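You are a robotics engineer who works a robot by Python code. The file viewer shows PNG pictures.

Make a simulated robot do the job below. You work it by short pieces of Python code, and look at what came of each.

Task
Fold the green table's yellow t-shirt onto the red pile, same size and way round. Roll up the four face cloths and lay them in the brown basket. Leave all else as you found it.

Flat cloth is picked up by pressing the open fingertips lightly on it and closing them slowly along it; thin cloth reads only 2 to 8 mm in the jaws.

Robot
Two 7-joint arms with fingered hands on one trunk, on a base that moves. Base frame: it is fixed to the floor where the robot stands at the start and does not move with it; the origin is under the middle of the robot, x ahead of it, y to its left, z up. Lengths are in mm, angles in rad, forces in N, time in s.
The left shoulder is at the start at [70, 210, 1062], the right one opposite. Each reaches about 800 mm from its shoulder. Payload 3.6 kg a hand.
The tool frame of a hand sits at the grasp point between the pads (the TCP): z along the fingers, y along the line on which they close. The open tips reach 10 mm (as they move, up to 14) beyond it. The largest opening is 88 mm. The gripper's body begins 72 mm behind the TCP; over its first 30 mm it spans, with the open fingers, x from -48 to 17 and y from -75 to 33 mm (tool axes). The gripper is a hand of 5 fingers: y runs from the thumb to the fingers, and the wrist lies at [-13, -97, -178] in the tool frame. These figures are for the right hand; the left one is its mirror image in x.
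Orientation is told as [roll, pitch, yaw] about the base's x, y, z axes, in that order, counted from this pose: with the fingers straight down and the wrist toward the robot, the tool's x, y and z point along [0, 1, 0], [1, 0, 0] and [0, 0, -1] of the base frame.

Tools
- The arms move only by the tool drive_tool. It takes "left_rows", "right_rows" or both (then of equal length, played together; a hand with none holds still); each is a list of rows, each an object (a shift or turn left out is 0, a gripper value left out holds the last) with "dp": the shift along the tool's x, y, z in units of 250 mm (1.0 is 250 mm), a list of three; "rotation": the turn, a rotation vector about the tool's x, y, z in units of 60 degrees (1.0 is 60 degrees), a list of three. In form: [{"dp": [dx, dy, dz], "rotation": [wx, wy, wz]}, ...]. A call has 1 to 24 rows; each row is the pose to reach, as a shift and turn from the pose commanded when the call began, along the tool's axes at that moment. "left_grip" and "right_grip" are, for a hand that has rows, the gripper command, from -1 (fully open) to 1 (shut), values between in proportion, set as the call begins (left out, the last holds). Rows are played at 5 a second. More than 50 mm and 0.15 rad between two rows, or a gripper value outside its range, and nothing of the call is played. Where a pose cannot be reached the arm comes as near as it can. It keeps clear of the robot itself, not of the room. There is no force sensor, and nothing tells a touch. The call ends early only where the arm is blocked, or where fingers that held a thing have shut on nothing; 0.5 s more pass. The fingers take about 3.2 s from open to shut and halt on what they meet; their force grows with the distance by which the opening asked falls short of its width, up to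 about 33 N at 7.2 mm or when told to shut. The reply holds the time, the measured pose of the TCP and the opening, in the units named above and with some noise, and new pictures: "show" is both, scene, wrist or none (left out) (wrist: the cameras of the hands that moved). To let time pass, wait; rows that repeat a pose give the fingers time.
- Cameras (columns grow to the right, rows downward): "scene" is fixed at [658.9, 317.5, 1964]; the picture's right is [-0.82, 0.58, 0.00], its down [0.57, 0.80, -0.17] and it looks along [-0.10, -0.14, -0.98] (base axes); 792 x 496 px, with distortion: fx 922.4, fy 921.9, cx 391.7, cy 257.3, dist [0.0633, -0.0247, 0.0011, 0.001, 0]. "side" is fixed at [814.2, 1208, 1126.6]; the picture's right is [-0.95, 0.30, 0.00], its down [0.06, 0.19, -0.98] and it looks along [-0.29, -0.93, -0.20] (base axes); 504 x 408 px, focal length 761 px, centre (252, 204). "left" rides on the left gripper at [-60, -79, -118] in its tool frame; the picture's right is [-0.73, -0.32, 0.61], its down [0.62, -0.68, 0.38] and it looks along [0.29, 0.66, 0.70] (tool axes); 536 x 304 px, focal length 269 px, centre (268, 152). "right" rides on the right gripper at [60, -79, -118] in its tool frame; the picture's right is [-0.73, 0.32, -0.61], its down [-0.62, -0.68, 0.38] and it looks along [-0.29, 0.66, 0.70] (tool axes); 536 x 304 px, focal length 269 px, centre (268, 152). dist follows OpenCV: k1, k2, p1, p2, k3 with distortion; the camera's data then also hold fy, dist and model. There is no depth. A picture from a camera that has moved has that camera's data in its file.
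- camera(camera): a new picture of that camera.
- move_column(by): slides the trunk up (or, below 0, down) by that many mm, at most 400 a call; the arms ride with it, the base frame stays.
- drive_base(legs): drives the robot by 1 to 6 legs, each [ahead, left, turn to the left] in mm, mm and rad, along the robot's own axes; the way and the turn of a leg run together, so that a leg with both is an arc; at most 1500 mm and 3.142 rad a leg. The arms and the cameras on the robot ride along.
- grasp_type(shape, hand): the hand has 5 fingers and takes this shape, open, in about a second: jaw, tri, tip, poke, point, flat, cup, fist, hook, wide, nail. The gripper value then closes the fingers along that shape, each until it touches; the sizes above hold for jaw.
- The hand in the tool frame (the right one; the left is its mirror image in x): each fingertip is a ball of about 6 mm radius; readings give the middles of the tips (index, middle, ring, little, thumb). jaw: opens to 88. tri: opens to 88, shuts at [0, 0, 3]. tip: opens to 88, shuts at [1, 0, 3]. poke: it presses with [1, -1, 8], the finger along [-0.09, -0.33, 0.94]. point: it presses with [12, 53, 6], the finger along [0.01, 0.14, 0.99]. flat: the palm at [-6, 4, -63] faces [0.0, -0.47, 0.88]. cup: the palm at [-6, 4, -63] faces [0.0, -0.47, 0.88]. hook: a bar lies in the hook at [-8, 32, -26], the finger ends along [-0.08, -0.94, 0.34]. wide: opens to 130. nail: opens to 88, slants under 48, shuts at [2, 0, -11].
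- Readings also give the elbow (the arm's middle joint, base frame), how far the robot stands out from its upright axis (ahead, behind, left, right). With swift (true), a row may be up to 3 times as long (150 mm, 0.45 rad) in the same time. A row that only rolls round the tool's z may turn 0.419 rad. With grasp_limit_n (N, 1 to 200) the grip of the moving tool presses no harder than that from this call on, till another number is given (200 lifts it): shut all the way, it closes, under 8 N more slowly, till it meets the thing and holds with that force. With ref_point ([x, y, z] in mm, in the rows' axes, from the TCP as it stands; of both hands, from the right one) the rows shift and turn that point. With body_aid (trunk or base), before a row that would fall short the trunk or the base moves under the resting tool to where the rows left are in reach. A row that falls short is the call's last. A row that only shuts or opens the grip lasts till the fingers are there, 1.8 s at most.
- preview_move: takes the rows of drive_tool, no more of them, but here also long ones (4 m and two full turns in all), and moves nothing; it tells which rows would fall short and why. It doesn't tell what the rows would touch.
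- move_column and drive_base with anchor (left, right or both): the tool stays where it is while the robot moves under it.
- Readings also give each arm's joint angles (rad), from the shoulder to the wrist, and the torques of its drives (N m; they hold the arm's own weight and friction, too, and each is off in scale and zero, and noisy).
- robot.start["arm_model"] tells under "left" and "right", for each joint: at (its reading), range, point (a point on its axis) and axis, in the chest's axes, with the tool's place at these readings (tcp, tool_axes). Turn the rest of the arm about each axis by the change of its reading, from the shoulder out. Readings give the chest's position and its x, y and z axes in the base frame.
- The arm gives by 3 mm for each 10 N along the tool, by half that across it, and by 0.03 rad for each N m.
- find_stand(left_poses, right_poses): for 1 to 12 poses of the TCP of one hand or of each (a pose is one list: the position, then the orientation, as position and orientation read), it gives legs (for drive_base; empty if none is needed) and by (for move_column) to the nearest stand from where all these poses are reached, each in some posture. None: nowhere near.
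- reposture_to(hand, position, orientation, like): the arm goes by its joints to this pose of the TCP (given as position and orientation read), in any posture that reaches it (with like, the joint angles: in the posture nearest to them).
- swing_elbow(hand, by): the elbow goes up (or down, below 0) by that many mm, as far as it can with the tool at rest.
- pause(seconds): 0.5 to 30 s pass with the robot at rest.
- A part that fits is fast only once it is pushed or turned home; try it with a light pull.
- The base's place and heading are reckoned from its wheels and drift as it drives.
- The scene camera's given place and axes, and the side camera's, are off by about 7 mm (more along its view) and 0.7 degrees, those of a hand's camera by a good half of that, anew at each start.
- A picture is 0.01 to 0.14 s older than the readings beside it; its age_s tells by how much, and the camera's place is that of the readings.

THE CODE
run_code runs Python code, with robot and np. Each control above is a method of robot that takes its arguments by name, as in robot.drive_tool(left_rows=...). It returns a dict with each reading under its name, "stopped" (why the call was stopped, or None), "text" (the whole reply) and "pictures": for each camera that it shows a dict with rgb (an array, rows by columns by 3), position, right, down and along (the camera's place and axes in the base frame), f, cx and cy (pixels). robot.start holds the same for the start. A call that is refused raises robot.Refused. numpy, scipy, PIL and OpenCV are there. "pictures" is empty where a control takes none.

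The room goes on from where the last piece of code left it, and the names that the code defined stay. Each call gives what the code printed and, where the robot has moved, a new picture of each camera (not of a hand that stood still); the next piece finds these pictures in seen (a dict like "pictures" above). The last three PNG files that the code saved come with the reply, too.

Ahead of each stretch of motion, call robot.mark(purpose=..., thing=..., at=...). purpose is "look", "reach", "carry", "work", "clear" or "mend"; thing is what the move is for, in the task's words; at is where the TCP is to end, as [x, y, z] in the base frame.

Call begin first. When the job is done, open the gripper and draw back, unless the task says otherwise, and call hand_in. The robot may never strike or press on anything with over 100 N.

Request:
begin()

```text
The code runs in /workdir/runs/start0.
t: 0.0
left_position: [387.4, 416.5, 942.3]
left_orientation: [-0.002, -0.002, 0.0]
left_opening: 87.8
left_shape: jaw
left_fingertips: [[-5.4, 49.3, 1.9], [8.7, 50.0, 2.7], [23.3, 50.1, 0.4], [36.1, 48.1, -15.9], [-0.2, -50.8, 0.0]]
left_joint angles: [-1.009, 1.29, 1.328, 2.239, 1.384, -1.302, 0.41]
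left_joint torques: [3.47, 6.22, 4.89, -0.36, -0.17, 0.46, -0.02]
left_elbow: [25.0, 513.0, 1025.0]
right_position: [534.4, 16.6, 1025.6]
right_orientation: [0.0, 0.002, 0.0]
right_opening: 87.8
right_shape: jaw
right_fingertips: [[4.7, 48.4, 2.9], [-9.1, 50.3, 2.9], [-23.3, 50.3, 0.3], [-35.9, 48.9, -16.1], [-0.6, -50.3, 0.6]]
right_joint angles: [2.26, 0.25, -1.96, 1.663, -1.562, 1.189, -1.737]
right_joint torques: [11.61, 1.65, 4.8, -2.78, -0.47, -0.11, 0.0]
right_elbow: [312.0, -260.0, 1247.0]
trunk travel left (down, up): [-598.0, 342.0]
robot x, y, heading: [-1.2, -0.8, -0.0]
stands out: [600.0, 270.0, 580.0, 320.0]
chest position: [2.2, 1.6, 1061.9]
chest axes: [[1.0, 0.0, -0.002], [0.0, 1.0, -0.0015], [0.002, 0.0015, 1.0]]
at 0 s; pictures: scene, right, left, side
```

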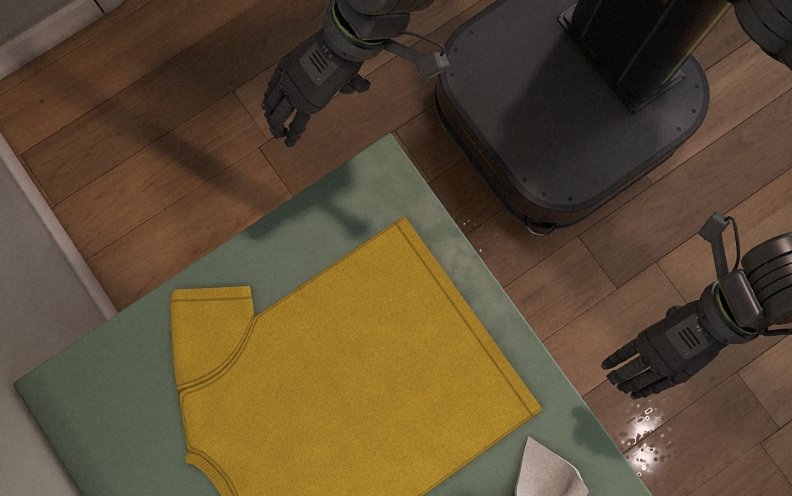

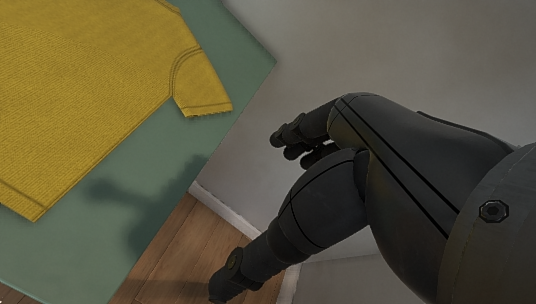

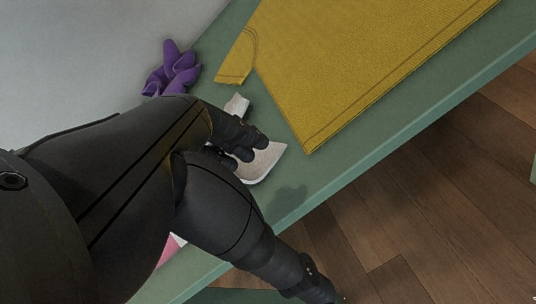

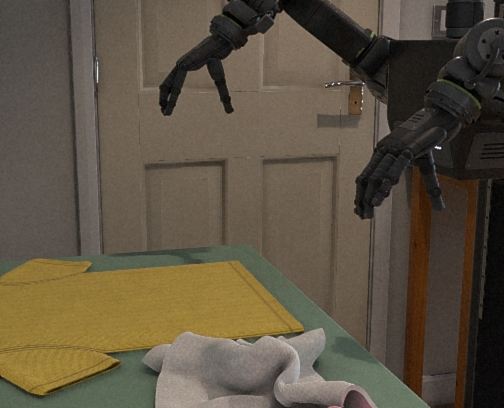

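```python
import json, os
print(os.getcwd())
s=robot.start
for k,v in s.items():
    if k not in('pictures','text'): print(k, v)
for k,p in s['pictures'].items():
    print(k,{a:(b if a!='rgb' else b.shape) for a,b in p.items()})
print([m for m in dir(robot) if not m.startswith('_')])
from PIL import Image
for k in ['scene','side','left']:
    im=Image.fromarray(s['pictures'][k]['rgb']); im.resize((im.width*2,im.height*2),Image.LANCZOS).save(f'{k}0.png')
```

```text
/workdir/runs/start0
stopped None
t 0.0
left_position [387.4, 416.5, 942.3]
left_orientation [-0.002, -0.002, 0.0]
left_opening 87.8
left_shape jaw
left_fingertips [[-5.4, 49.3, 1.9], [8.7, 50.0, 2.7], [23.3, 50.1, 0.4], [36.1, 48.1, -15.9], [-0.2, -50.8, 0.0]]
left_joint angles [-1.009, 1.29, 1.328, 2.239, 1.384, -1.302, 0.41]
left_joint torques [3.47, 6.22, 4.89, -0.36, -0.17, 0.46, -0.02]
left_elbow [25.0, 513.0, 1025.0]
right_position [534.4, 16.6, 1025.6]
right_orientation [0.0, 0.002, 0.0]
right_opening 87.8
right_shape jaw
right_fingertips [[4.7, 48.4, 2.9], [-9.1, 50.3, 2.9], [-23.3, 50.3, 0.3], [-35.9, 48.9, -16.1], [-0.6, -50.3, 0.6]]
right_joint angles [2.26, 0.25, -1.96, 1.663, -1.562, 1.189, -1.737]
right_joint torques [11.61, 1.65, 4.8, -2.78, -0.47, -0.11, 0.0]
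right_elbow [312.0, -260.0, 1247.0]
trunk travel left (down, up) [-598.0, 342.0]
robot x, y, heading [-1.2, -0.8, -0.0]
stands out [600.0, 270.0, 580.0, 320.0]
chest position [2.2, 1.6, 1061.9]
chest axes [[1.0, 0.0, -0.002], [0.0, 1.0, -0.0015], [0.002, 0.0015, 1.0]]
arm_model {'left': {'at': [-1.0081, 1.2905, 1.32872, 2.23891, 1.3844, -1.30184, 0.41068], 'range': [[-1.15192, 2.96706], [-0.40143, 2.56563], [-2.56563, 2.56563], [0.03491, 2.51327], [-2.86234, 2.86234], [-1.41372, 1.41372], [-3.00197, 3.00197]], 'point': [[67.8, 140.7, 0.5], [67.8, 208.7, 0.6], [46.3, 297.1, -12.9], [22.8, 511.3, -35.7], [114.5, 502.3, -3.5], [285.7, 426.1, 60.7], [319.0, 426.1, 16.9]], 'axis': [[0.0, -1.0, -0.0015], [0.5351, 0.0013, -0.8448], [0.2337, -0.9612, 0.1466], [0.3249, -0.0649, -0.9435], [-0.8642, 0.3849, -0.3241], [-0.3173, -0.9167, -0.2427], [-0.6061, -0.0008, 0.7954]], 'slides': [False, False, False, False, False, False, False], 'tcp': [383.5, 413.6, -116.6], 'tool_axes': [[-0.0002, 1.0, 0.0008], [1.0, 0.0002, 0.0054], [0.0054, 0.0008, -1.0]]}, 'right': {'at': [2.25933, 0.24871, -1.95983, 1.66243, -1.56242, 1.18927, -1.7373], 'range': [[-1.15192, 2.96706], [-0.40143, 2.56563], [-2.56563, 2.56563], [0.03491, 2.51327], [-2.86234, 2.86234], [-1.41372, 1.41372], [-3.00197, 3.00197]], 'point': [[67.8, -144.0, 0.1], [67.8, -211.9, 0.0], [136.6, -234.6, 56.7], [309.2, -261.6, 185.0], [364.3, -181.0, 183.7], [433.0, 0.4, 143.7], [466.2, 0.5, 99.9]], 'axis': [[0.0, -1.0, -0.0015], [0.637, 0.0012, -0.7708], [0.7471, -0.2471, 0.617], [-0.5175, 0.3664, 0.7733], [0.347, 0.9159, -0.2018], [-0.7865, 0.167, -0.5945], [0.6033, 0.0023, -0.7975]], 'slides': [False, False, False, False, False, False, False], 'tcp': [530.2, 13.5, -33.9], 'tool_axes': [[-0.0004, 1.0, 0.0026], [1.0, 0.0004, 0.0019],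 [0.0019, 0.0026, -1.0]]}}
scene {'position': array([ 658.9,  317.5, 1964. ]), 'right': array([-0.8166,  0.5772,  0.    ]), 'down': array([ 0.5684,  0.8042, -0.1735]), 'along': array([-0.1001, -0.1417, -0.9848]), 'f': 922.4, 'cx': 391.7, 'cy': 257.3, 'fy': 921.9, 'dist': array([ 0.0633, -0.0247,  0.0011,  0.001 ,  0.    ]), 'model': 'radial', 'age_s': 0.084, 'rgb': (496, 792, 3)}
right {'position': array([ 454.6,   77. , 1143.8]), 'right': array([ 0.3267, -0.7257,  0.6055]), 'down': array([-0.6822, -0.6244, -0.3803]), 'along': array([ 0.6541, -0.2888, -0.6991]), 'f': 268.6, 'cx': 268.0, 'cy': 152.0, 'age_s': 0.094, 'rgb': (304, 536, 3)}
left {'position': array([ 308. ,  356. , 1060.3]), 'right': array([-0.3227, -0.7272, -0.6058]), 'down': array([-0.6825,  0.6222, -0.3835]), 'along': array([ 0.6559,  0.2897, -0.6971]), 'f': 268.6, 'cx': 268.0, 'cy': 152.0, 'age_s': 0.098, 'rgb': (304, 536, 3)}
side {'position': array([ 814.2, 1208. , 1126.6]), 'right': array([-0.9541,  0.2995,  0.    ]), 'down': array([ 0.0602,  0.1919, -0.9796]), 'along': array([-0.2934, -0.9346, -0.2011]), 'f': 761.3, 'cx': 252.0, 'cy': 204.0, 'age_s': 0.089, 'rgb': (408, 504, 3)}
['Refused', 'start']
at 0 s; pictures: scene0.png, side0.png, left0.png
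```

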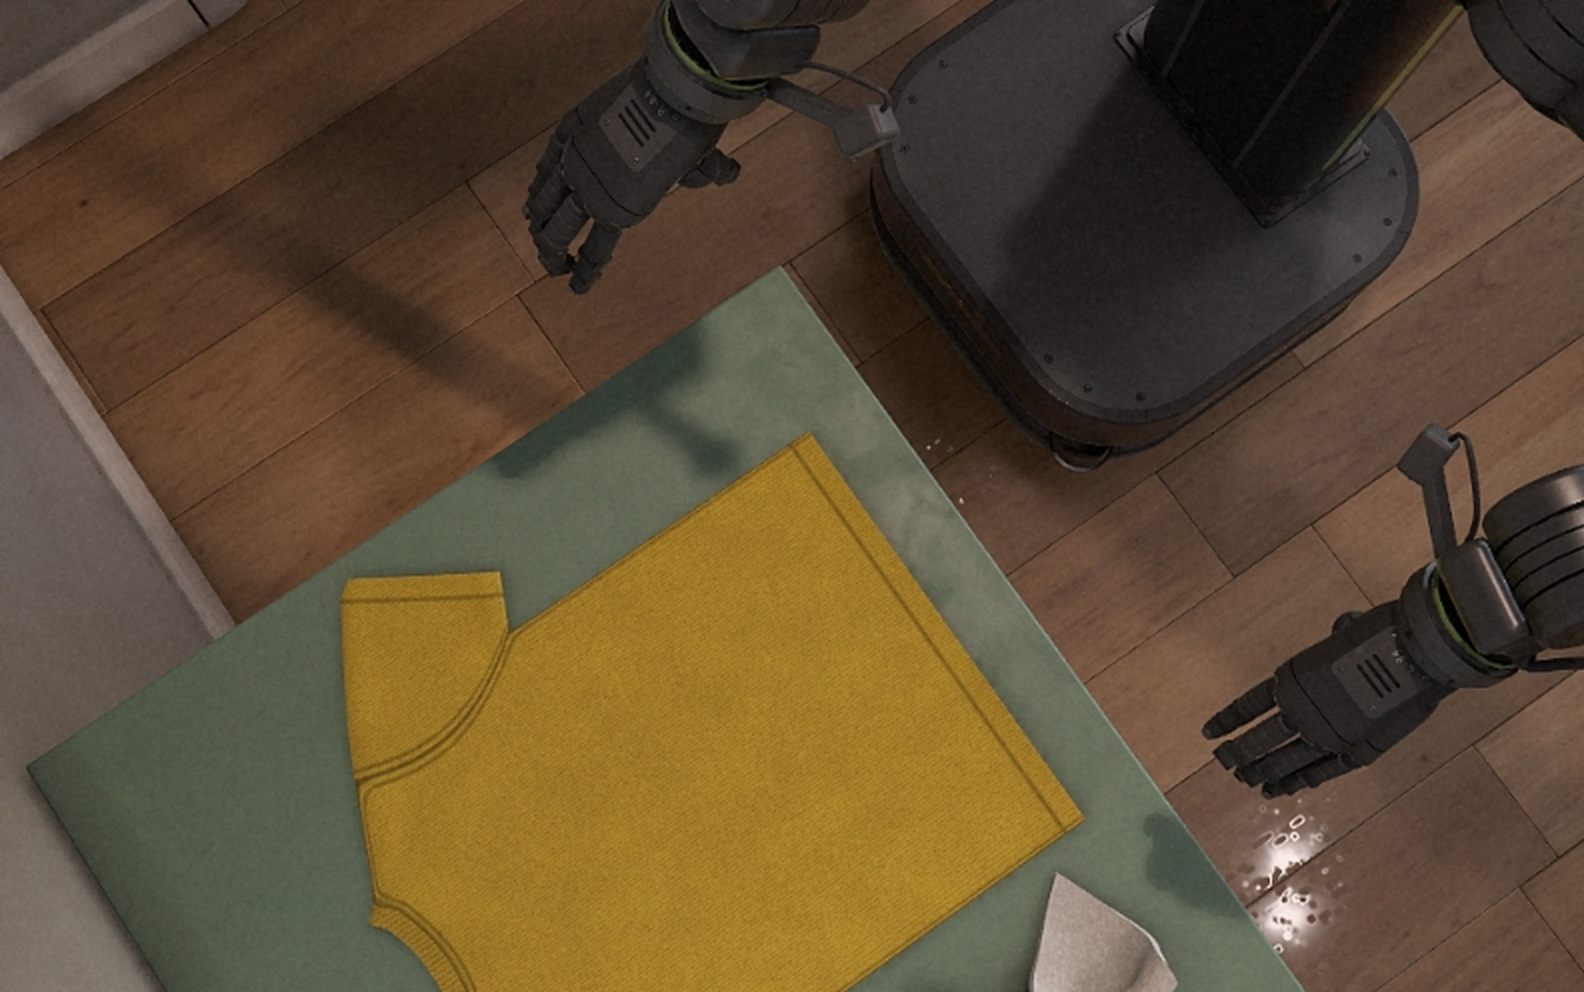

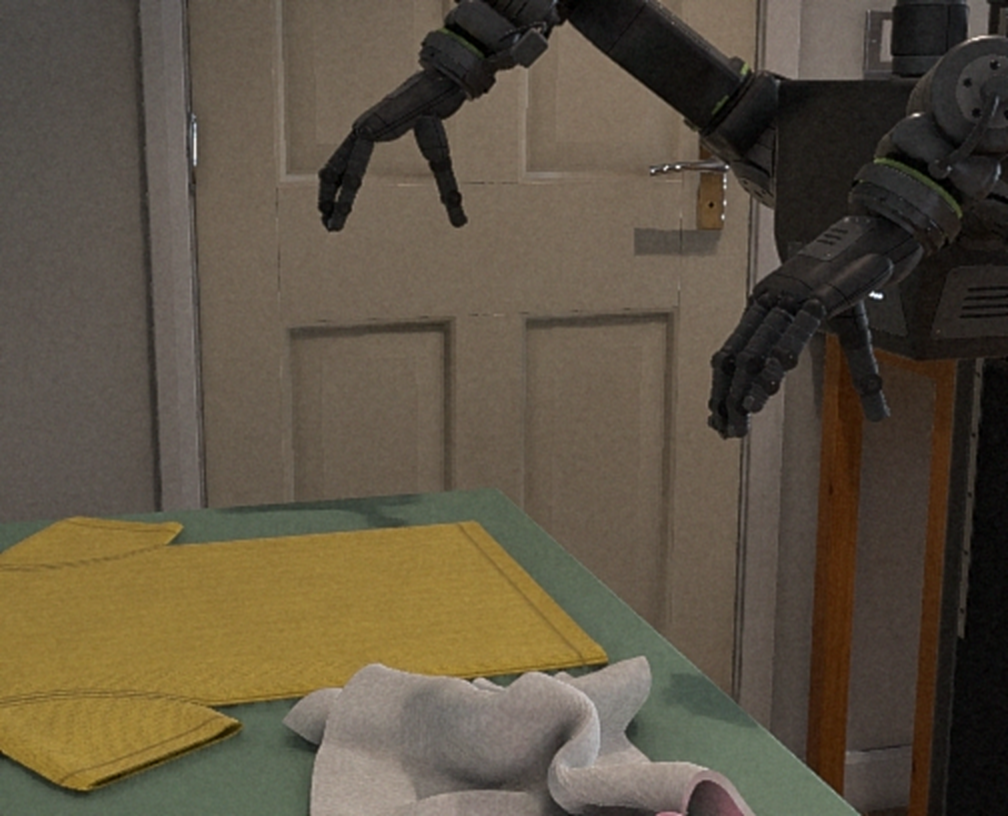

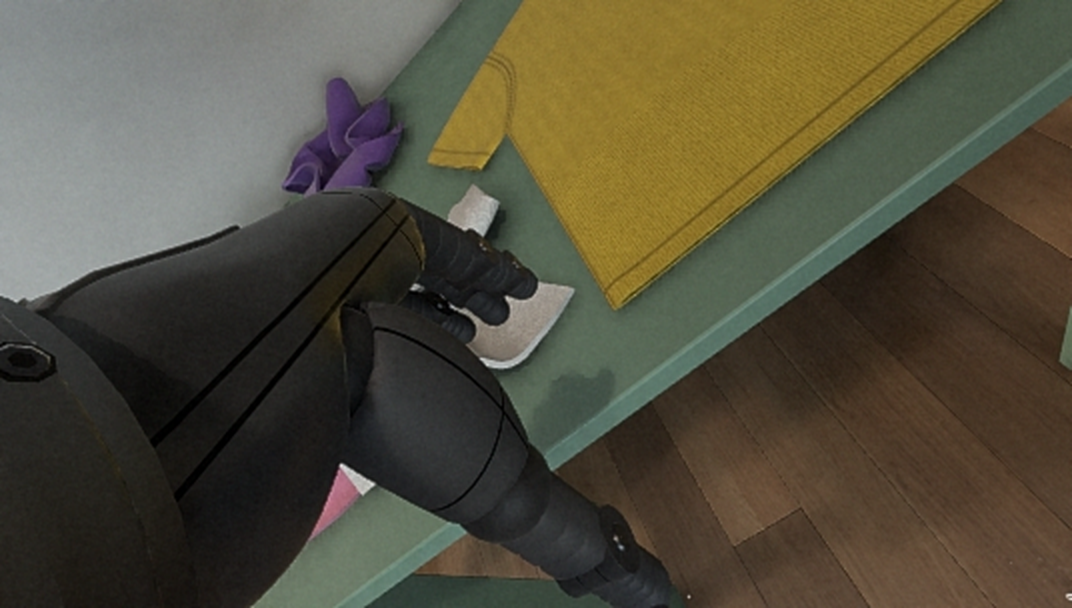

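```python
import cv2
from scipy.spatial.transform import Rotation as Rot
np.set_printoptions(precision=1,suppress=True,linewidth=160)
def Kof(p): return np.array([[p['f'],0,p['cx']],[0,p.get('fy',p['f']),p['cy']],[0,0,1.]])
def Rc(p): return np.array([p['right'],p['down'],p['along']],float)
def ray(p,uv):
    uv=np.array(uv,float).reshape(-1,1,2)
    n=cv2.undistortPoints(uv,Kof(p),np.array(p.get('dist',np.zeros(5)),float)).reshape(-1,2)
    d=np.c_[n,np.ones(len(n))]@Rc(p)
    return d/np.linalg.norm(d,axis=1,keepdims=True)
def onz(p,uv,z):
    d=ray(p,uv); o=np.array(p['position'],float)
    return (o+d*((z-o[2])/d[:,2])[:,None]).squeeze()
def proj(p,X):
    X=np.array(X,float).reshape(-1,3); c=(X-np.array(p['position']))@Rc(p).T
    uv,_=cv2.projectPoints(c,np.zeros(3),np.zeros(3),Kof(p),np.array(p.get('dist',np.zeros(5)),float))
    return uv.reshape(-1,2)
def tri(*obs):
    A=np.zeros((3,3));b=np.zeros(3)
    for p,uv in obs:
        d=ray(p,uv)[0];M=np.eye(3)-np.outer(d,d);A+=M;b+=M@np.array(p['position'])
    X=np.linalg.solve(A,b)
    return X,[np.round(proj(p,X)[0]-uv,1) for p,uv in obs]
P0=robot.start['pictures']
sc,sd,L,Rr=P0['scene'],P0['side'],P0['left'],P0['right']
print('table corner',tri((sc,(391,133.5)),(sd,(249,244.5))))
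print('hem R',tri((sc,(405,216.5)),(sd,(238,260.5)),(Rr,(34,222))))
print('hem L',tri((sc,(541.5,409.5)),(sd,(303.5,330.5)),(L,(309,154.5))))
print('slv R low',tri((sc,(250,286)),(sd,(91,261.5)),(Rr,(187,117))))
print('slv R up',tri((sc,(172,289.5)),(sd,(39,258.5)),(Rr,(232,110))))
print('slv L low',tri((sd,(121,363.5)),(L,(242,84.5))))
print('slv L up',tri((sd,(41,395)),(L,(214,81))))
print('far corner',tri((sc,(13.5,383)),(Rr,(276,61))))
```

```text
table corner (array([445.6,  15. , 800.2]), [array([ 0.4, -0.1]), array([-0.3,  0. ])])
hem R (array([498.6, 120.8, 807.2]), [array([0.2, 3. ]), array([-1.9, -1.2]), array([-2.3,  5.4])])
hem L (array([501.5, 415.1, 801.3]), [array([-0.5,  1.8]), array([ 0.1, -1.3]), array([1.6, 0.8])])
slv R low (array([711.7,  80. , 811.4]), [array([-1.3,  2.2]), array([ 1.8, -0.4]), array([0.7, 0.8])])
slv R up (array([789.5,  29.3, 808.6]), [array([3.1, 1.9]), array([-0.8, -0.1]), array([2.1, 1.1])])
slv L low (array([720.4, 453.2, 801.3]), [array([0.8, 0.9]), array([-0.3, -0.7])])
slv L up (array([803.5, 504.5, 801.1]), [array([0.8, 1.1]), array([-0.3, -0.6])])
far corner (array([1014.2,   11.9,  799.6]), [array([1.8, 2.1]), array([1.3, 0.7])])
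at 0 s; pictures: none, as the robot has not moved
```

```python
R0=np.array([[0,1,0],[1,0,0],[0,0,-1.]]).T
def RR(o): return Rot.from_euler('xyz',o).as_matrix()@R0
def OO(R): return Rot.from_matrix(R@R0.T).as_euler('xyz')
CAM={'left':(np.array([-60,-79,-118.]),), 'right':(np.array([60,-79,-118.]),)}
camT={}
for h in ['left','right']:
    Rt=RR(robot.start[h+'_orientation']);p=P0[h]
    camT[h]=(Rt.T@(p['position']-np.array(robot.start[h+'_position'])),Rc(p)@Rt)
    print(h,camT[h][0],np.round(camT[h][1],3).tolist())
def vcam(h,pos,o):
    Rt=RR(o) if np.ndim(o)==1 else o
    M=camT[h][1]@Rt.T
    return dict(position=np.array(pos)+Rt@camT[h][0],right=M[0],down=M[1],along=M[2],f=268.6,cx=268.,cy=152.)
pts={'tabNear700':(446,700,800),'tabFar700':(1014,700,800),'near1200':(446,1200,800),'far1200':(1014,1200,800),'near1800':(446,1800,800),'far1800':(1014,1800,800),'side':(0,1800,800)}
for pos,o in [((380,480,1200),(0,0,0.9)),((380,480,1200),(0,0,1.2)),((380,480,1250),(0,-0.3,1.1))]:
    c=vcam('left',pos,o);print(pos,o)
    for k,v in pts.items(): print('  ',k,proj(c,v)[0])
print(robot.find_stand(left_poses=[[380,480,1200,0,0,1.0]])['text'])
```

```text
left [ -60.7  -79.2 -118. ] [[-0.726, -0.324, 0.607], [0.623, -0.683, 0.381], [0.291, 0.655, 0.698]]
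right [  60.4  -80.  -118. ] [[-0.726, 0.325, -0.606], [-0.624, -0.681, 0.382], [-0.289, 0.655, 0.698]]
(380, 480, 1200) (0, 0, 0.9)
   tabNear700 [319.3 191.8]
   tabFar700 [392.2 -13.8]
   near1200 [199.9 156.1]
   far1200 [260.2  22.3]
   near1800 [137.1 137.3]
   far1800 [184.6  42.9]
   side [ 94.6 221.9]
(380, 480, 1200) (0, 0, 1.2)
   tabNear700 [340.  168.5]
   tabFar700 [493.  -53.9]
   near1200 [232.3 103.7]
   far1200 [323.9 -33.9]
   near1800 [177.2  70.6]
   far1800 [238.9 -23.9]
   side [129.9 142.9]
(380, 480, 1250) (0, -0.3, 1.1)
   tabNear700 [385.3 240.8]
   tabFar700 [514.9  38.1]
   near1200 [274.4 175.4]
   far1200 [358.   59.7]
   near1800 [225.1 146.4]
   far1800 [283.3  69.9]
   side [175.8 211.3]
legs: []
by: 0.0
at 0 s; pictures: scene, side
```

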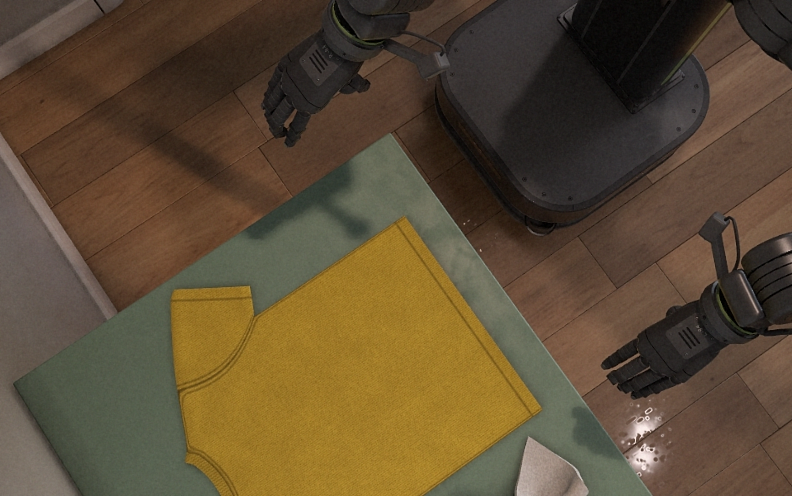

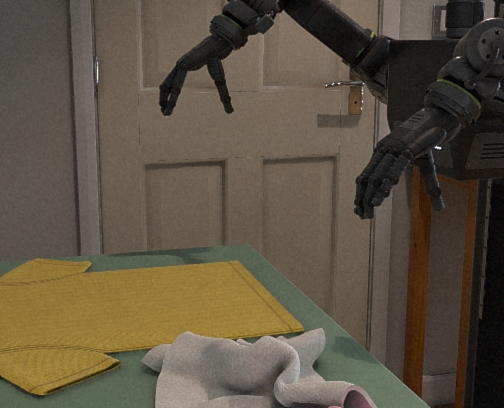

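```python
from scipy.spatial.transform import Slerp
cmd={h:[np.array(robot.start[h+'_position'],float),RR(robot.start[h+'_orientation'])] for h in ['left','right']}
last=dict(robot.start)
def asR(o): 
    o=np.array(o,float); return RR(o) if o.ndim==1 else o
def row(h,p,R,base=None):
    p0,Rb=base or cmd[h]
    return {'dp':(Rb.T@(np.array(p)-p0)/250).tolist(),'rotation':(Rot.from_matrix(Rb.T@R).as_rotvec()/(np.pi/3)).tolist()}
def seg(a,b,n):
    sl=Slerp([0,1],Rot.from_matrix([a[1],b[1]]))
    return [(a[0]+(b[0]-a[0])*t,sl(t).as_matrix()) for t in np.linspace(0,1,n+1)[1:]]
def nseg(a,b,step=40,rstep=0.13):
    return max(1,int(np.ceil(np.linalg.norm(b[0]-a[0])/step)),int(np.ceil(Rot.from_matrix(a[1].T@b[1]).magnitude()/rstep)))
def plan(ways,step=40,rstep=0.13,start=None):
    # ways: {hand:[(pos,ori[,step]),...]} equal lengths
    cur={h:(start or cmd)[h] for h in ways}; out={h:[] for h in ways}
    for i in range(len(next(iter(ways.values())))):
        nx={h:(np.array(w[i][0],float),asR(w[i][1])) for h,w in ways.items()}
        n=max(nseg(cur[h],nx[h],ways[h][i][2] if len(ways[h][i])>2 else step,rstep) for h in ways)
        for h in ways: out[h]+=seg(cur[h],nx[h],n)
        cur=nx
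    return out
def brief(r,hs=('left','right')):
    for h in hs:
        if h+'_position' in r: print(' ',h,r[h+'_position'],r[h+'_orientation'],'open',r[h+'_opening'],'elbow',r.get(h+'_elbow'),'q',r.get(h+'_joint angles'))
    print('  t',r.get('t'),'stopped',r.get('stopped'),'chest',r.get('chest position'))
def sync(r,hs=('left','right')):
    for h in hs: cmd[h]=[np.array(r[h+'_position'],float),RR(r[h+'_orientation'])]
def play(poses,grip=None,quiet=False,**kw):
    global last
    n=len(next(iter(poses.values())))
    k=int(np.ceil(n/24)); sz=int(np.ceil(n/k))
    for i in range(0,n,sz):
        a={h+'_rows':[row(h,*x) for x in v[i:i+sz]] for h,v in poses.items()}
        if grip and i==0:
            for h,g in grip.items(): a[h+'_grip']=g
        r=robot.drive_tool(**a,**kw); last.update(r)
        if r['stopped']:
            print('STOPPED',r['text']); sync(r,list(poses)); return r
        for h,v in poses.items(): cmd[h]=list(v[i:i+sz][-1])
    if not quiet: brief(r,list(poses))
    return r
def go(grip=None,step=40,rstep=0.13,kw={},**ways):
    return play(plan(ways,step,rstep),grip,**kw)
def pv(**ways):
    a={h+'_rows':[row(h,w[0],asR(w[1])) for w in v] for h,v in ways.items()}
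    r=robot.preview_move(**a); print(r['text']); return r
def G(op): return float(np.clip(1-2*op/88,-1,1))
for pos,o in [((380,520,1200),(0,-0.3,1.5)),((380,520,1200),(0,-0.5,1.5)),((380,520,1200),(0.4,-0.3,1.3))]:
    c=vcam('left',pos,o);print(pos,o)
    for k,v in pts.items(): print('  ',k,proj(c,v)[0])
    pv(left=[(pos,o)])
```

```text
(380, 520, 1200) (0, -0.3, 1.5)
   tabNear700 [428.7 220.7]
   tabFar700 [803.6 -43. ]
   near1200 [326.2 114.9]
   far1200 [477.4 -21.7]
   near1800 [284.6  71.9]
   far1800 [371.3 -14.8]
   side [227.  129.4]
left hand would fall short: row 1 (row 1: joint 1, 6 at its end (1 is at the shoulder); short by 236.0 mm and 1.274 rad; another posture of the arm reaches the last pose; with body_aid the robot looks for a place from which the rows are in reach)
left fingertips at the last pose, as now bent (base frame): [[387.0, 566.0, 1214.0], [373.0, 568.0, 1213.0], [359.0, 568.0, 1216.0], [346.0, 562.0, 1230.0], [376.0, 471.0, 1185.0]]
(380, 520, 1200) (0, -0.5, 1.5)
   tabNear700 [468.9 268.5]
   tabFar700 [931.4 -17.6]
   near1200 [357.1 151.3]
   far1200 [518.   20.2]
   near1800 [317.8 110. ]
   far1800 [406.7  30.4]
   side [258.3 163.3]
left hand would fall short: row 1 (row 1: joint 1, 6 at its end (1 is at the shoulder); short by 232.0 mm and 1.309 rad; another posture of the arm reaches the last pose; with body_aid the robot looks for a place from which the rows are in reach)
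left fingertips at the last pose, as now bent (base frame): [[387.0, 562.0, 1223.0], [373.0, 565.0, 1222.0], [359.0, 564.0, 1225.0], [345.0, 556.0, 1238.0], [376.0, 476.0, 1176.0]]
(380, 520, 1200) (0.4, -0.3, 1.3)
   tabNear700 [497.3 165.5]
   tabFar700 [ 918.7 -369.8]
   near1200 [351.6  95.8]
   far1200 [ 461.5 -109.2]
   near1800 [299.6  70.9]
   far1800 [353.8 -47.8]
   side [265.6 145. ]
left hand would fall short: row 1 (row 1: joint 1, 6 at its end (1 is at the shoulder); short by 245.0 mm and 1.274 rad; another posture of the arm reaches the last pose; with body_aid the robot looks for a place from which the rows are in reach)
left fingertips at the last pose, as now bent (base frame): [[395.0, 564.0, 1212.0], [382.0, 567.0, 1216.0], [370.0, 568.0, 1224.0], [363.0, 562.0, 1243.0], [366.0, 473.0, 1185.0]]
at 0 s; pictures: scene, side
```

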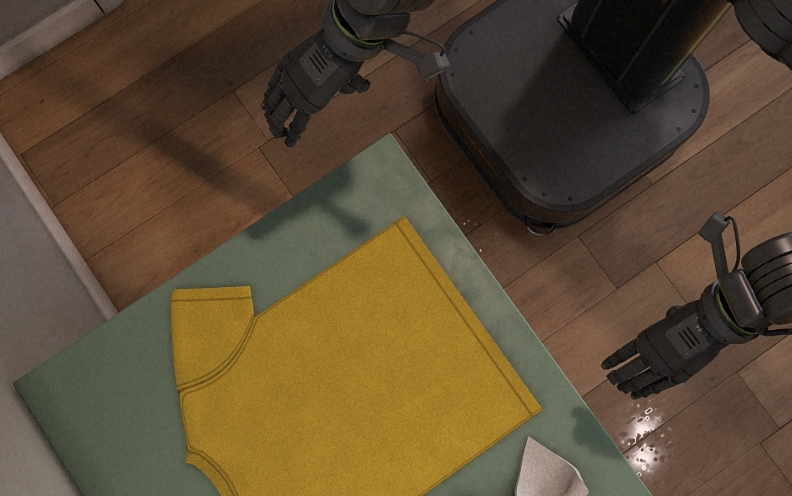

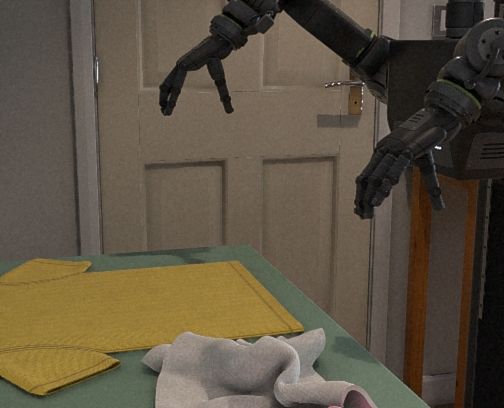

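```python
AM=robot.start['arm_model']
def fk(h,q,chest=None,full=False):
    m=AM[h];R=np.eye(3);t=np.zeros(3);pts_=[];axs=[]
    for i in range(7):
        a=np.array(m['axis'][i]);a=a/np.linalg.norm(a);p=np.array(m['point'][i])
        pts_.append(R@p+t);axs.append(R@a)
        Ri=Rot.from_rotvec(a*(q[i]-m['at'][i])).as_matrix()
        t=t+R@(p-Ri@p);R=R@Ri
    P=R@np.array(m['tcp'])+t;Rt=R@np.array(m['tool_axes']).T
    c=np.zeros(3) if chest is None else np.array(chest)
    if full: return P+c,Rt,np.array(pts_)+c,np.array(axs)
    return P+c,Rt
from scipy.optimize import least_squares
def ik(h,p,R,q0,chest,w=3.,margin=0.05):
    lo,hi=np.array(AM[h]['range']).T
    q0=np.clip(q0,lo+margin+1e-3,hi-margin-1e-3)
    def f(q):
        P,Rt=fk(h,q,chest)
        return np.r_[P-p,200*Rot.from_matrix(Rt@R.T).as_rotvec(),w*(q-q0)]
    s=least_squares(f,q0,bounds=(lo+margin,hi-margin),max_nfev=60)
    return s.x,np.linalg.norm(s.fun[:6])
for pos,o in [((480,150,1150),(0,0,0.9)),((450,150,1150),(0,-0.2,1.0)),((450,100,1100),(0,-0.2,0.8)),((500,200,1150),(0,-0.2,1.2))]:
    c=vcam('right',pos,o);print(pos,o,c['position'])
    print({k:proj(c,v)[0].round().tolist() for k,v in pts.items()})
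    pv(right=[(pos,o)])
```

```text
(480, 150, 1150) (0, 0, 0.9) [ 382.9  124.9 1268. ]
{'tabNear700': [101.0, -15.0], 'tabFar700': [294.0, 61.0], 'near1200': [103.0, -147.0], 'far1200': [266.0, -39.0], 'near1800': [104.0, -243.0], 'far1800': [242.0, -125.0], 'side': [-111.0, -429.0]}
every row is in reach
right fingertips at the last pose, as now bent (base frame): [[505.0, 190.0, 1149.0], [517.0, 182.0, 1148.0], [528.0, 174.0, 1151.0], [537.0, 164.0, 1167.0], [448.0, 110.0, 1150.0]]
(450, 150, 1150) (0, -0.2, 1.0) [ 344.1   96.9 1249.8]
{'tabNear700': [112.0, 42.0], 'tabFar700': [281.0, 115.0], 'near1200': [122.0, -55.0], 'far1200': [254.0, 33.0], 'near1800': [129.0, -117.0], 'far1800': [234.0, -31.0], 'side': [-17.0, -237.0]}
every row is in reach
right fingertips at the last pose, as now bent (base frame): [[471.0, 192.0, 1159.0], [483.0, 186.0, 1158.0], [495.0, 178.0, 1161.0], [503.0, 166.0, 1176.0], [422.0, 108.0, 1140.0]]
(450, 100, 1100) (0, -0.2, 0.8) [ 335.7   69.  1199.8]
{'tabNear700': [56.0, -17.0], 'tabFar700': [255.0, 64.0], 'near1200': [41.0, -137.0], 'far1200': [214.0, -24.0], 'near1800': [30.0, -220.0], 'far1800': [180.0, -98.0], 'side': [-238.0, -437.0]}
every row is in reach
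right fingertips at the last pose, as now bent (base frame): [[479.0, 137.0, 1108.0], [490.0, 128.0, 1108.0], [499.0, 118.0, 1111.0], [505.0, 105.0, 1126.0], [415.0, 64.0, 1090.0]]
(500, 200, 1150) (0, -0.2, 1.2) [ 406.8  126.9 1249.8]
{'tabNear700': [135.0, 65.0], 'tabFar700': [300.0, 154.0], 'near1200': [168.0, -17.0], 'far1200': [284.0, 70.0], 'near1800': [187.0, -64.0], 'far1800': [273.0, 12.0], 'side': [84.0, -156.0]}
right hand would fall short: row 1 (row 1: joint 7 at its end (1 is at the shoulder); short by 11.0 mm and 0.052 rad; another posture of the arm reaches the last pose; with body_aid the robot looks for a place from which the rows are in reach)
right fingertips at the last pose, as now bent (base frame): [[512.0, 246.0, 1159.0], [525.0, 242.0, 1158.0], [538.0, 236.0, 1161.0], [548.0, 227.0, 1176.0], [481.0, 153.0, 1140.0]]
at 0 s; pictures: scene, side
```

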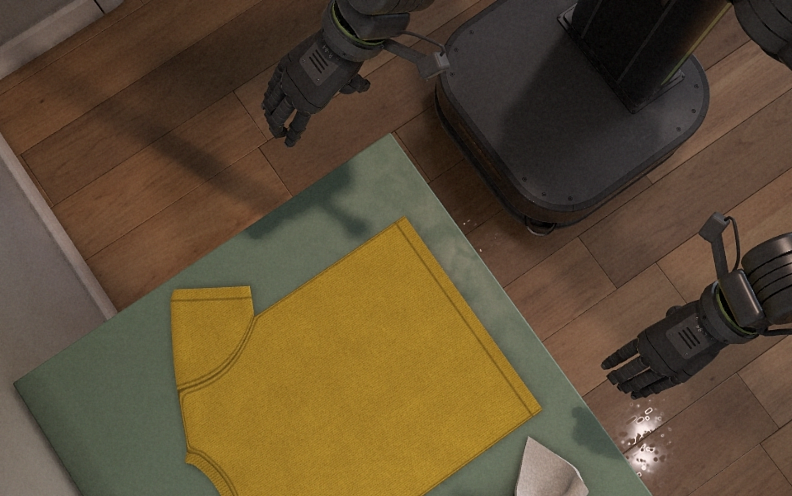

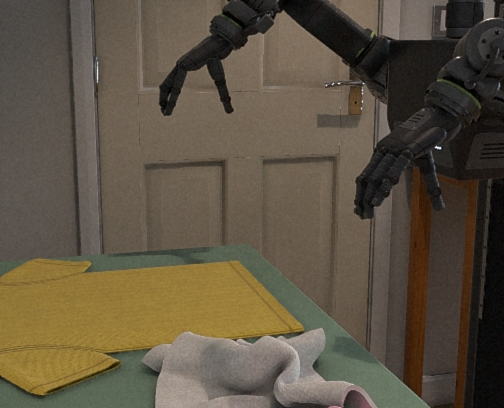

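```python
pos,o=(560,150,1180),(0,-0.55,1.05)
c=vcam('right',pos,o);print(c['position'],{k:proj(c,v)[0].round().tolist() for k,v in pts.items()})
r=pv(right=[(pos,o)])
def save(name,p,s=2,box=None,gain=1.0):
    a=p['rgb'] if isinstance(p,dict) else p
    if gain!=1: a=(255*(a/255.)**(1/gain)).astype(np.uint8)
    im=Image.fromarray(a)
    if box: im=im.crop(box)
    im.resize((int(im.width*s),int(im.height*s)),Image.LANCZOS).save(name+'.png')
if 'every row' in r['text']:
    robot.mark(purpose='look',thing='red pile and brown basket',at=list(pos))
    go(right=[(pos,o)])
    V1=robot.camera(camera='right')['pictures']['right']; save('v1',V1,3,gain=1.3)
```

```text
[ 443.    67.3 1238.8] {'tabNear700': [-11.0, 98.0], 'tabFar700': [209.0, 179.0], 'near1200': [34.0, 18.0], 'far1200': [183.0, 104.0], 'near1800': [57.0, -22.0], 'far1800': [164.0, 53.0], 'side': [-93.0, -126.0]}
every row is in reach
right fingertips at the last pose, as now bent (base frame): [[576.0, 188.0, 1205.0], [588.0, 183.0, 1204.0], [600.0, 174.0, 1207.0], [606.0, 159.0, 1220.0], [538.0, 112.0, 1154.0]]
  right [558.9, 148.6, 1180.4] [-0.005, -0.552, 1.053] open 87.8 elbow [345.0, -256.0, 1194.0] q [2.009, 0.244, -1.487, 1.337, -1.368, 0.654, -2.96]
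  t 3.4 stopped None chest [2.4, 1.7, 1061.9]
at 3 s; pictures: scene, right, side, v1.png
```

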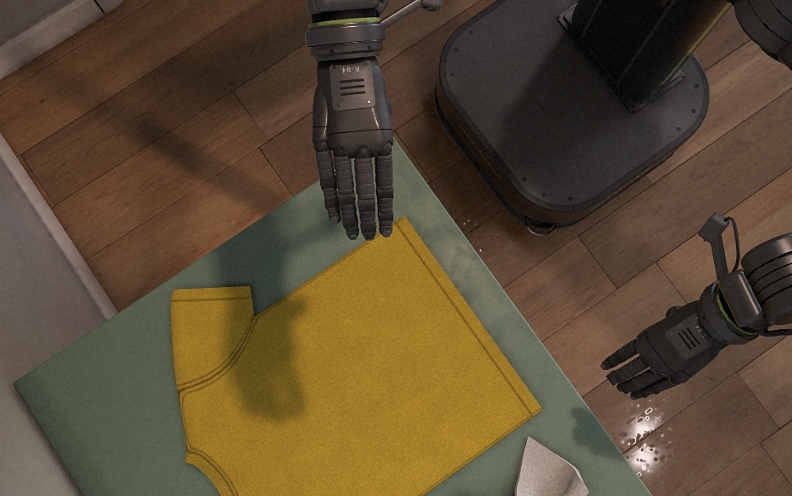

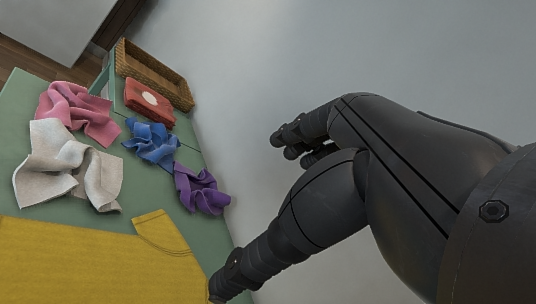

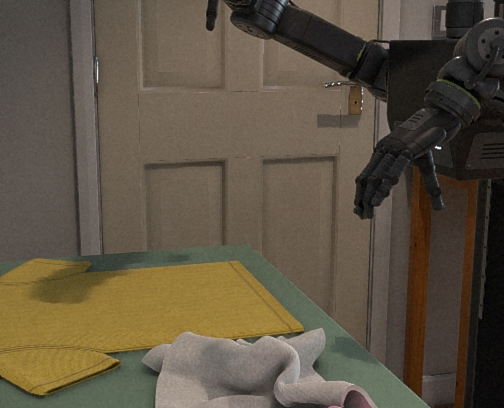

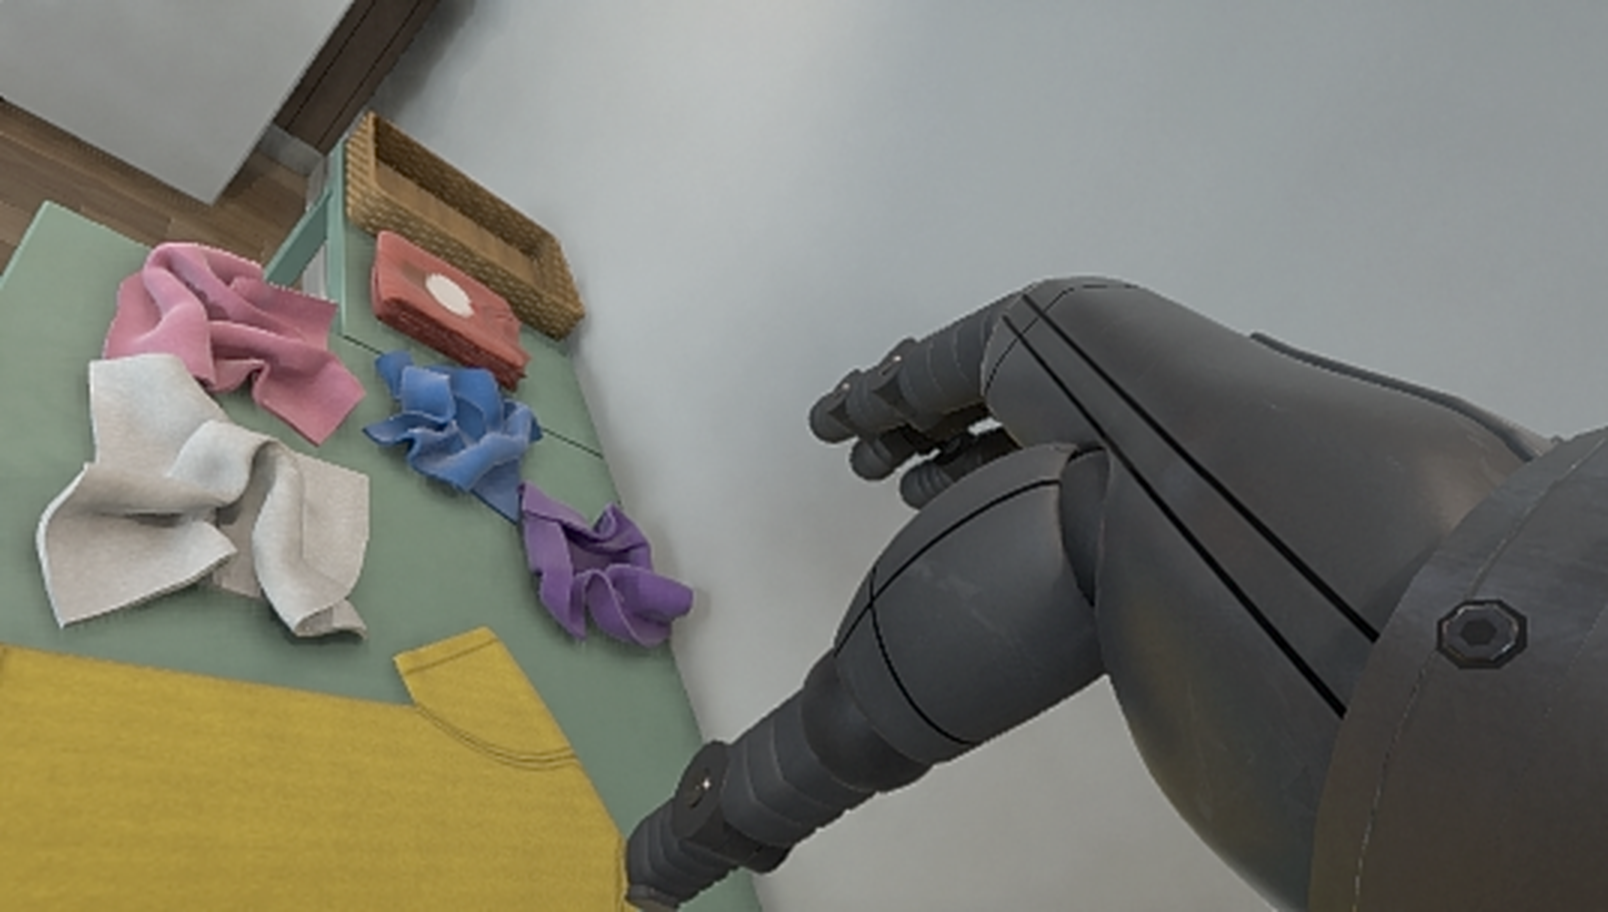

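```python
def avg(cam,n=4):
    ps=[robot.camera(camera=cam)['pictures'][cam] for _ in range(n)]
    p=dict(ps[-1]);p['rgb']=np.mean([q['rgb'] for q in ps],0).round().astype(np.uint8)
    for k in ['position','right','down','along']: p[k]=np.mean([q[k] for q in ps],0)
    return p
def top(p,x0,x1,y0,y1,z=800,s=1.,grid=50,gain=1.3,name=None,marks=None):
    # picture: up = +x, left = +y
    xs=np.arange(x1,x0,-1/s);ys=np.arange(y1,y0,-1/s)
    X,Y=np.meshgrid(xs,ys,indexing='ij');W=np.stack([X,Y,np.full_like(X,z)],-1).reshape(-1,3)
    c=(W-np.array(p['position']))@Rc(p).T
    n=c[:,:2]/np.maximum(c[:,2:],1e-3)
    if 'dist' in p:
        k1,k2,p1,p2,k3=p['dist'];r2=np.minimum((n**2).sum(1),1.5);f=1+k1*r2+k2*r2**2
        n=np.c_[n[:,0]*f+2*p1*n[:,0]*n[:,1]+p2*(r2+2*n[:,0]**2),n[:,1]*f+p1*(r2+2*n[:,1]**2)+2*p2*n[:,0]*n[:,1]]
    u=(n[:,0]*p['f']+p['cx']).reshape(X.shape).astype(np.float32);v=(n[:,1]*p.get('fy',p['f'])+p['cy']).reshape(X.shape).astype(np.float32)
    im=cv2.remap(p['rgb'],u,v,cv2.INTER_CUBIC)
    im=(255*(im/255.)**(1/gain)).astype(np.uint8)
    if grid:
        ov=im.copy()
        for x in range(int(np.ceil(x0/grid))*grid,int(x1),grid):
            r_=int(round((x1-x)*s));cv2.line(ov,(0,r_),(im.shape[1],r_),(255,255,255),1)
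        for y in range(int(np.ceil(y0/grid))*grid,int(y1),grid):
            c_=int(round((y1-y)*s));cv2.line(ov,(c_,0),(c_,im.shape[0]),(255,255,255),1)
        im=cv2.addWeighted(ov,0.25,im,0.75,0)
        for x in range(int(np.ceil(x0/grid))*grid,int(x1),grid): cv2.putText(im,str(x),(2,int((x1-x)*s)-2),0,0.4,(0,255,255),1)
        for y in range(int(np.ceil(y0/grid))*grid,int(y1),grid): cv2.putText(im,str(y),(int((y1-y)*s)+2,12),0,0.4,(0,255,255),1)
    for m in marks or []: cv2.circle(im,(int((y1-m[1])*s),int((x1-m[0])*s)),4,(255,0,0),1)
    if name: Image.fromarray(im).save(name+'.png')
    return im
V1=avg('right',6)
top(V1,400,1100,300,1500,800,1.2,name='t1')
save('v1',V1,9,box=(100,25,220,145),gain=1.3)
top(V1,700,1080,900,1300,835,2.5,name='t2');
```

```text
at 3 s; pictures: t1.png, v1.png, t2.png
```

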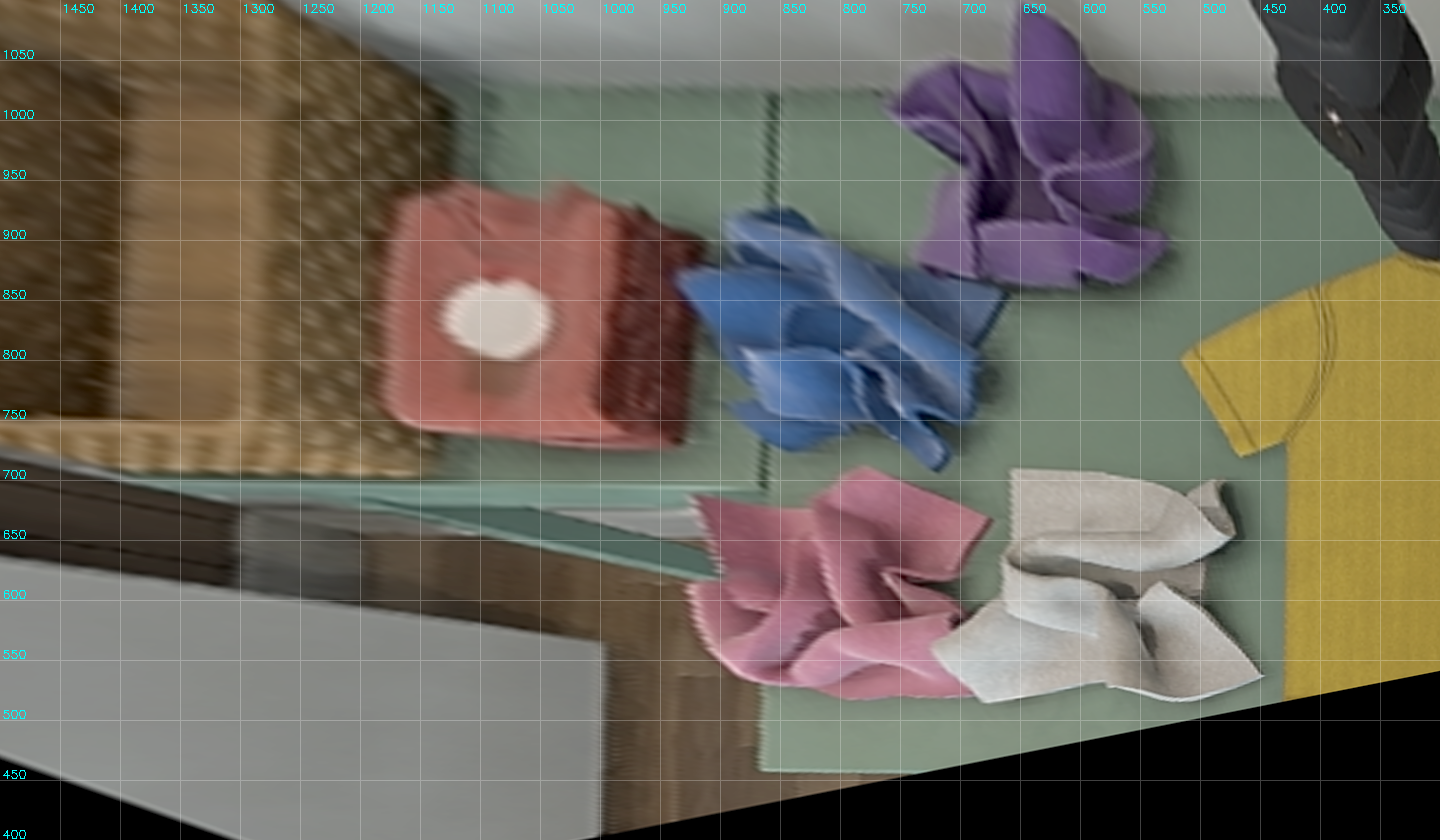

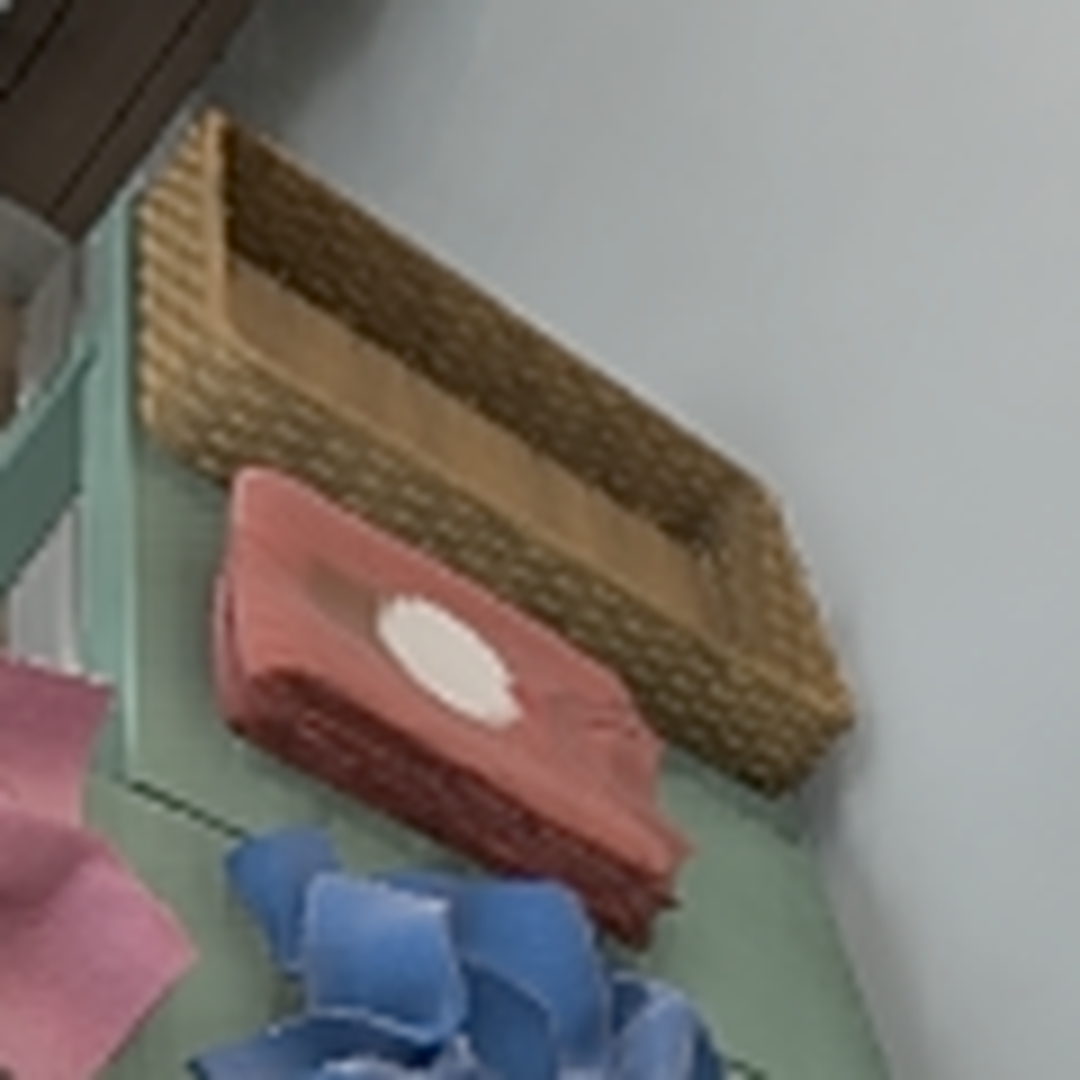

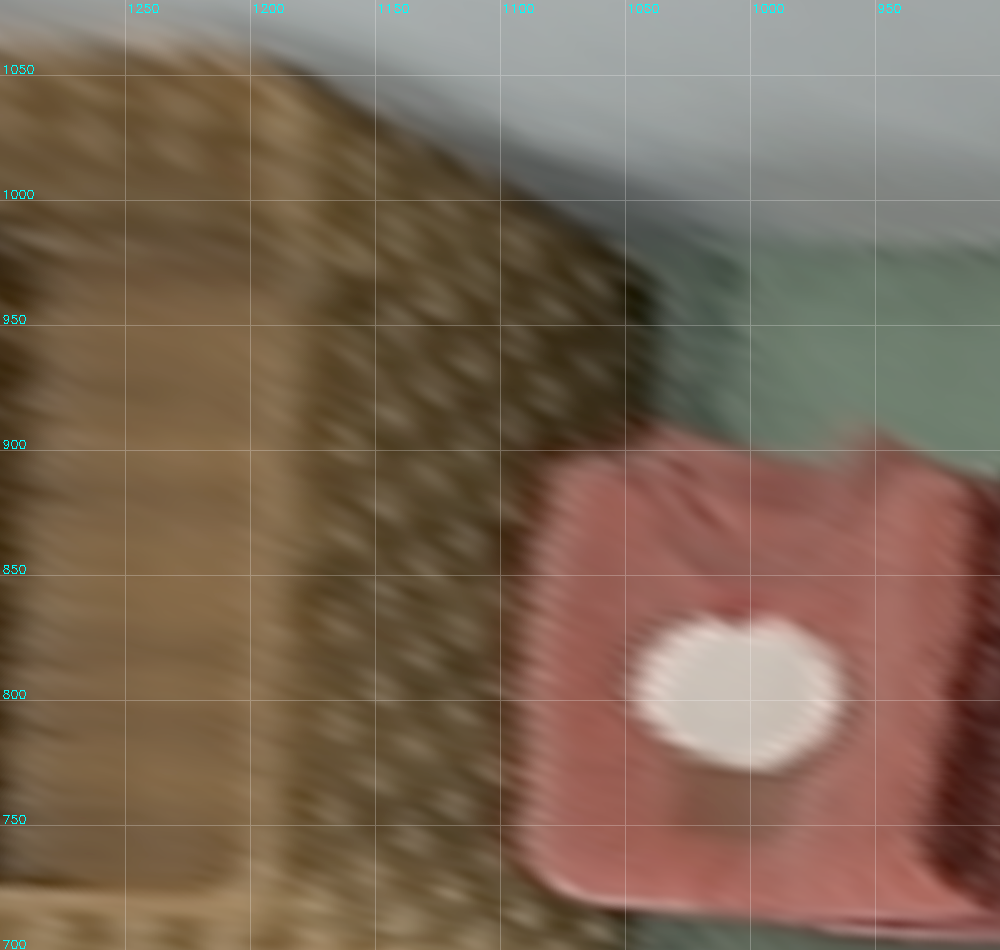

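```python
a=top(P0['scene'],420,1040,-20,600,803,1.5,grid=50)
b=top(V1,420,1040,-20,600,803,1.5)
Image.fromarray(np.hstack([a,b])).save('t1.png')
a=top(P0['right'],420,1040,-20,600,803,1.5)
b=top(P0['left'],420,1040,-20,600,803,1.5)
Image.fromarray(np.hstack([a,b])).save('t2.png')
a=top(P0['scene'],-400,700,-500,900,230,0.6,grid=100,gain=1.8)
b=top(P0['left'],-100,1000,-300,1100,0,0.6,grid=100,gain=1.8)
Image.fromarray(np.hstack([a,b])).save('t3.png')
```

```text
at 3 s; pictures: t1.png, t2.png, t3.png
```

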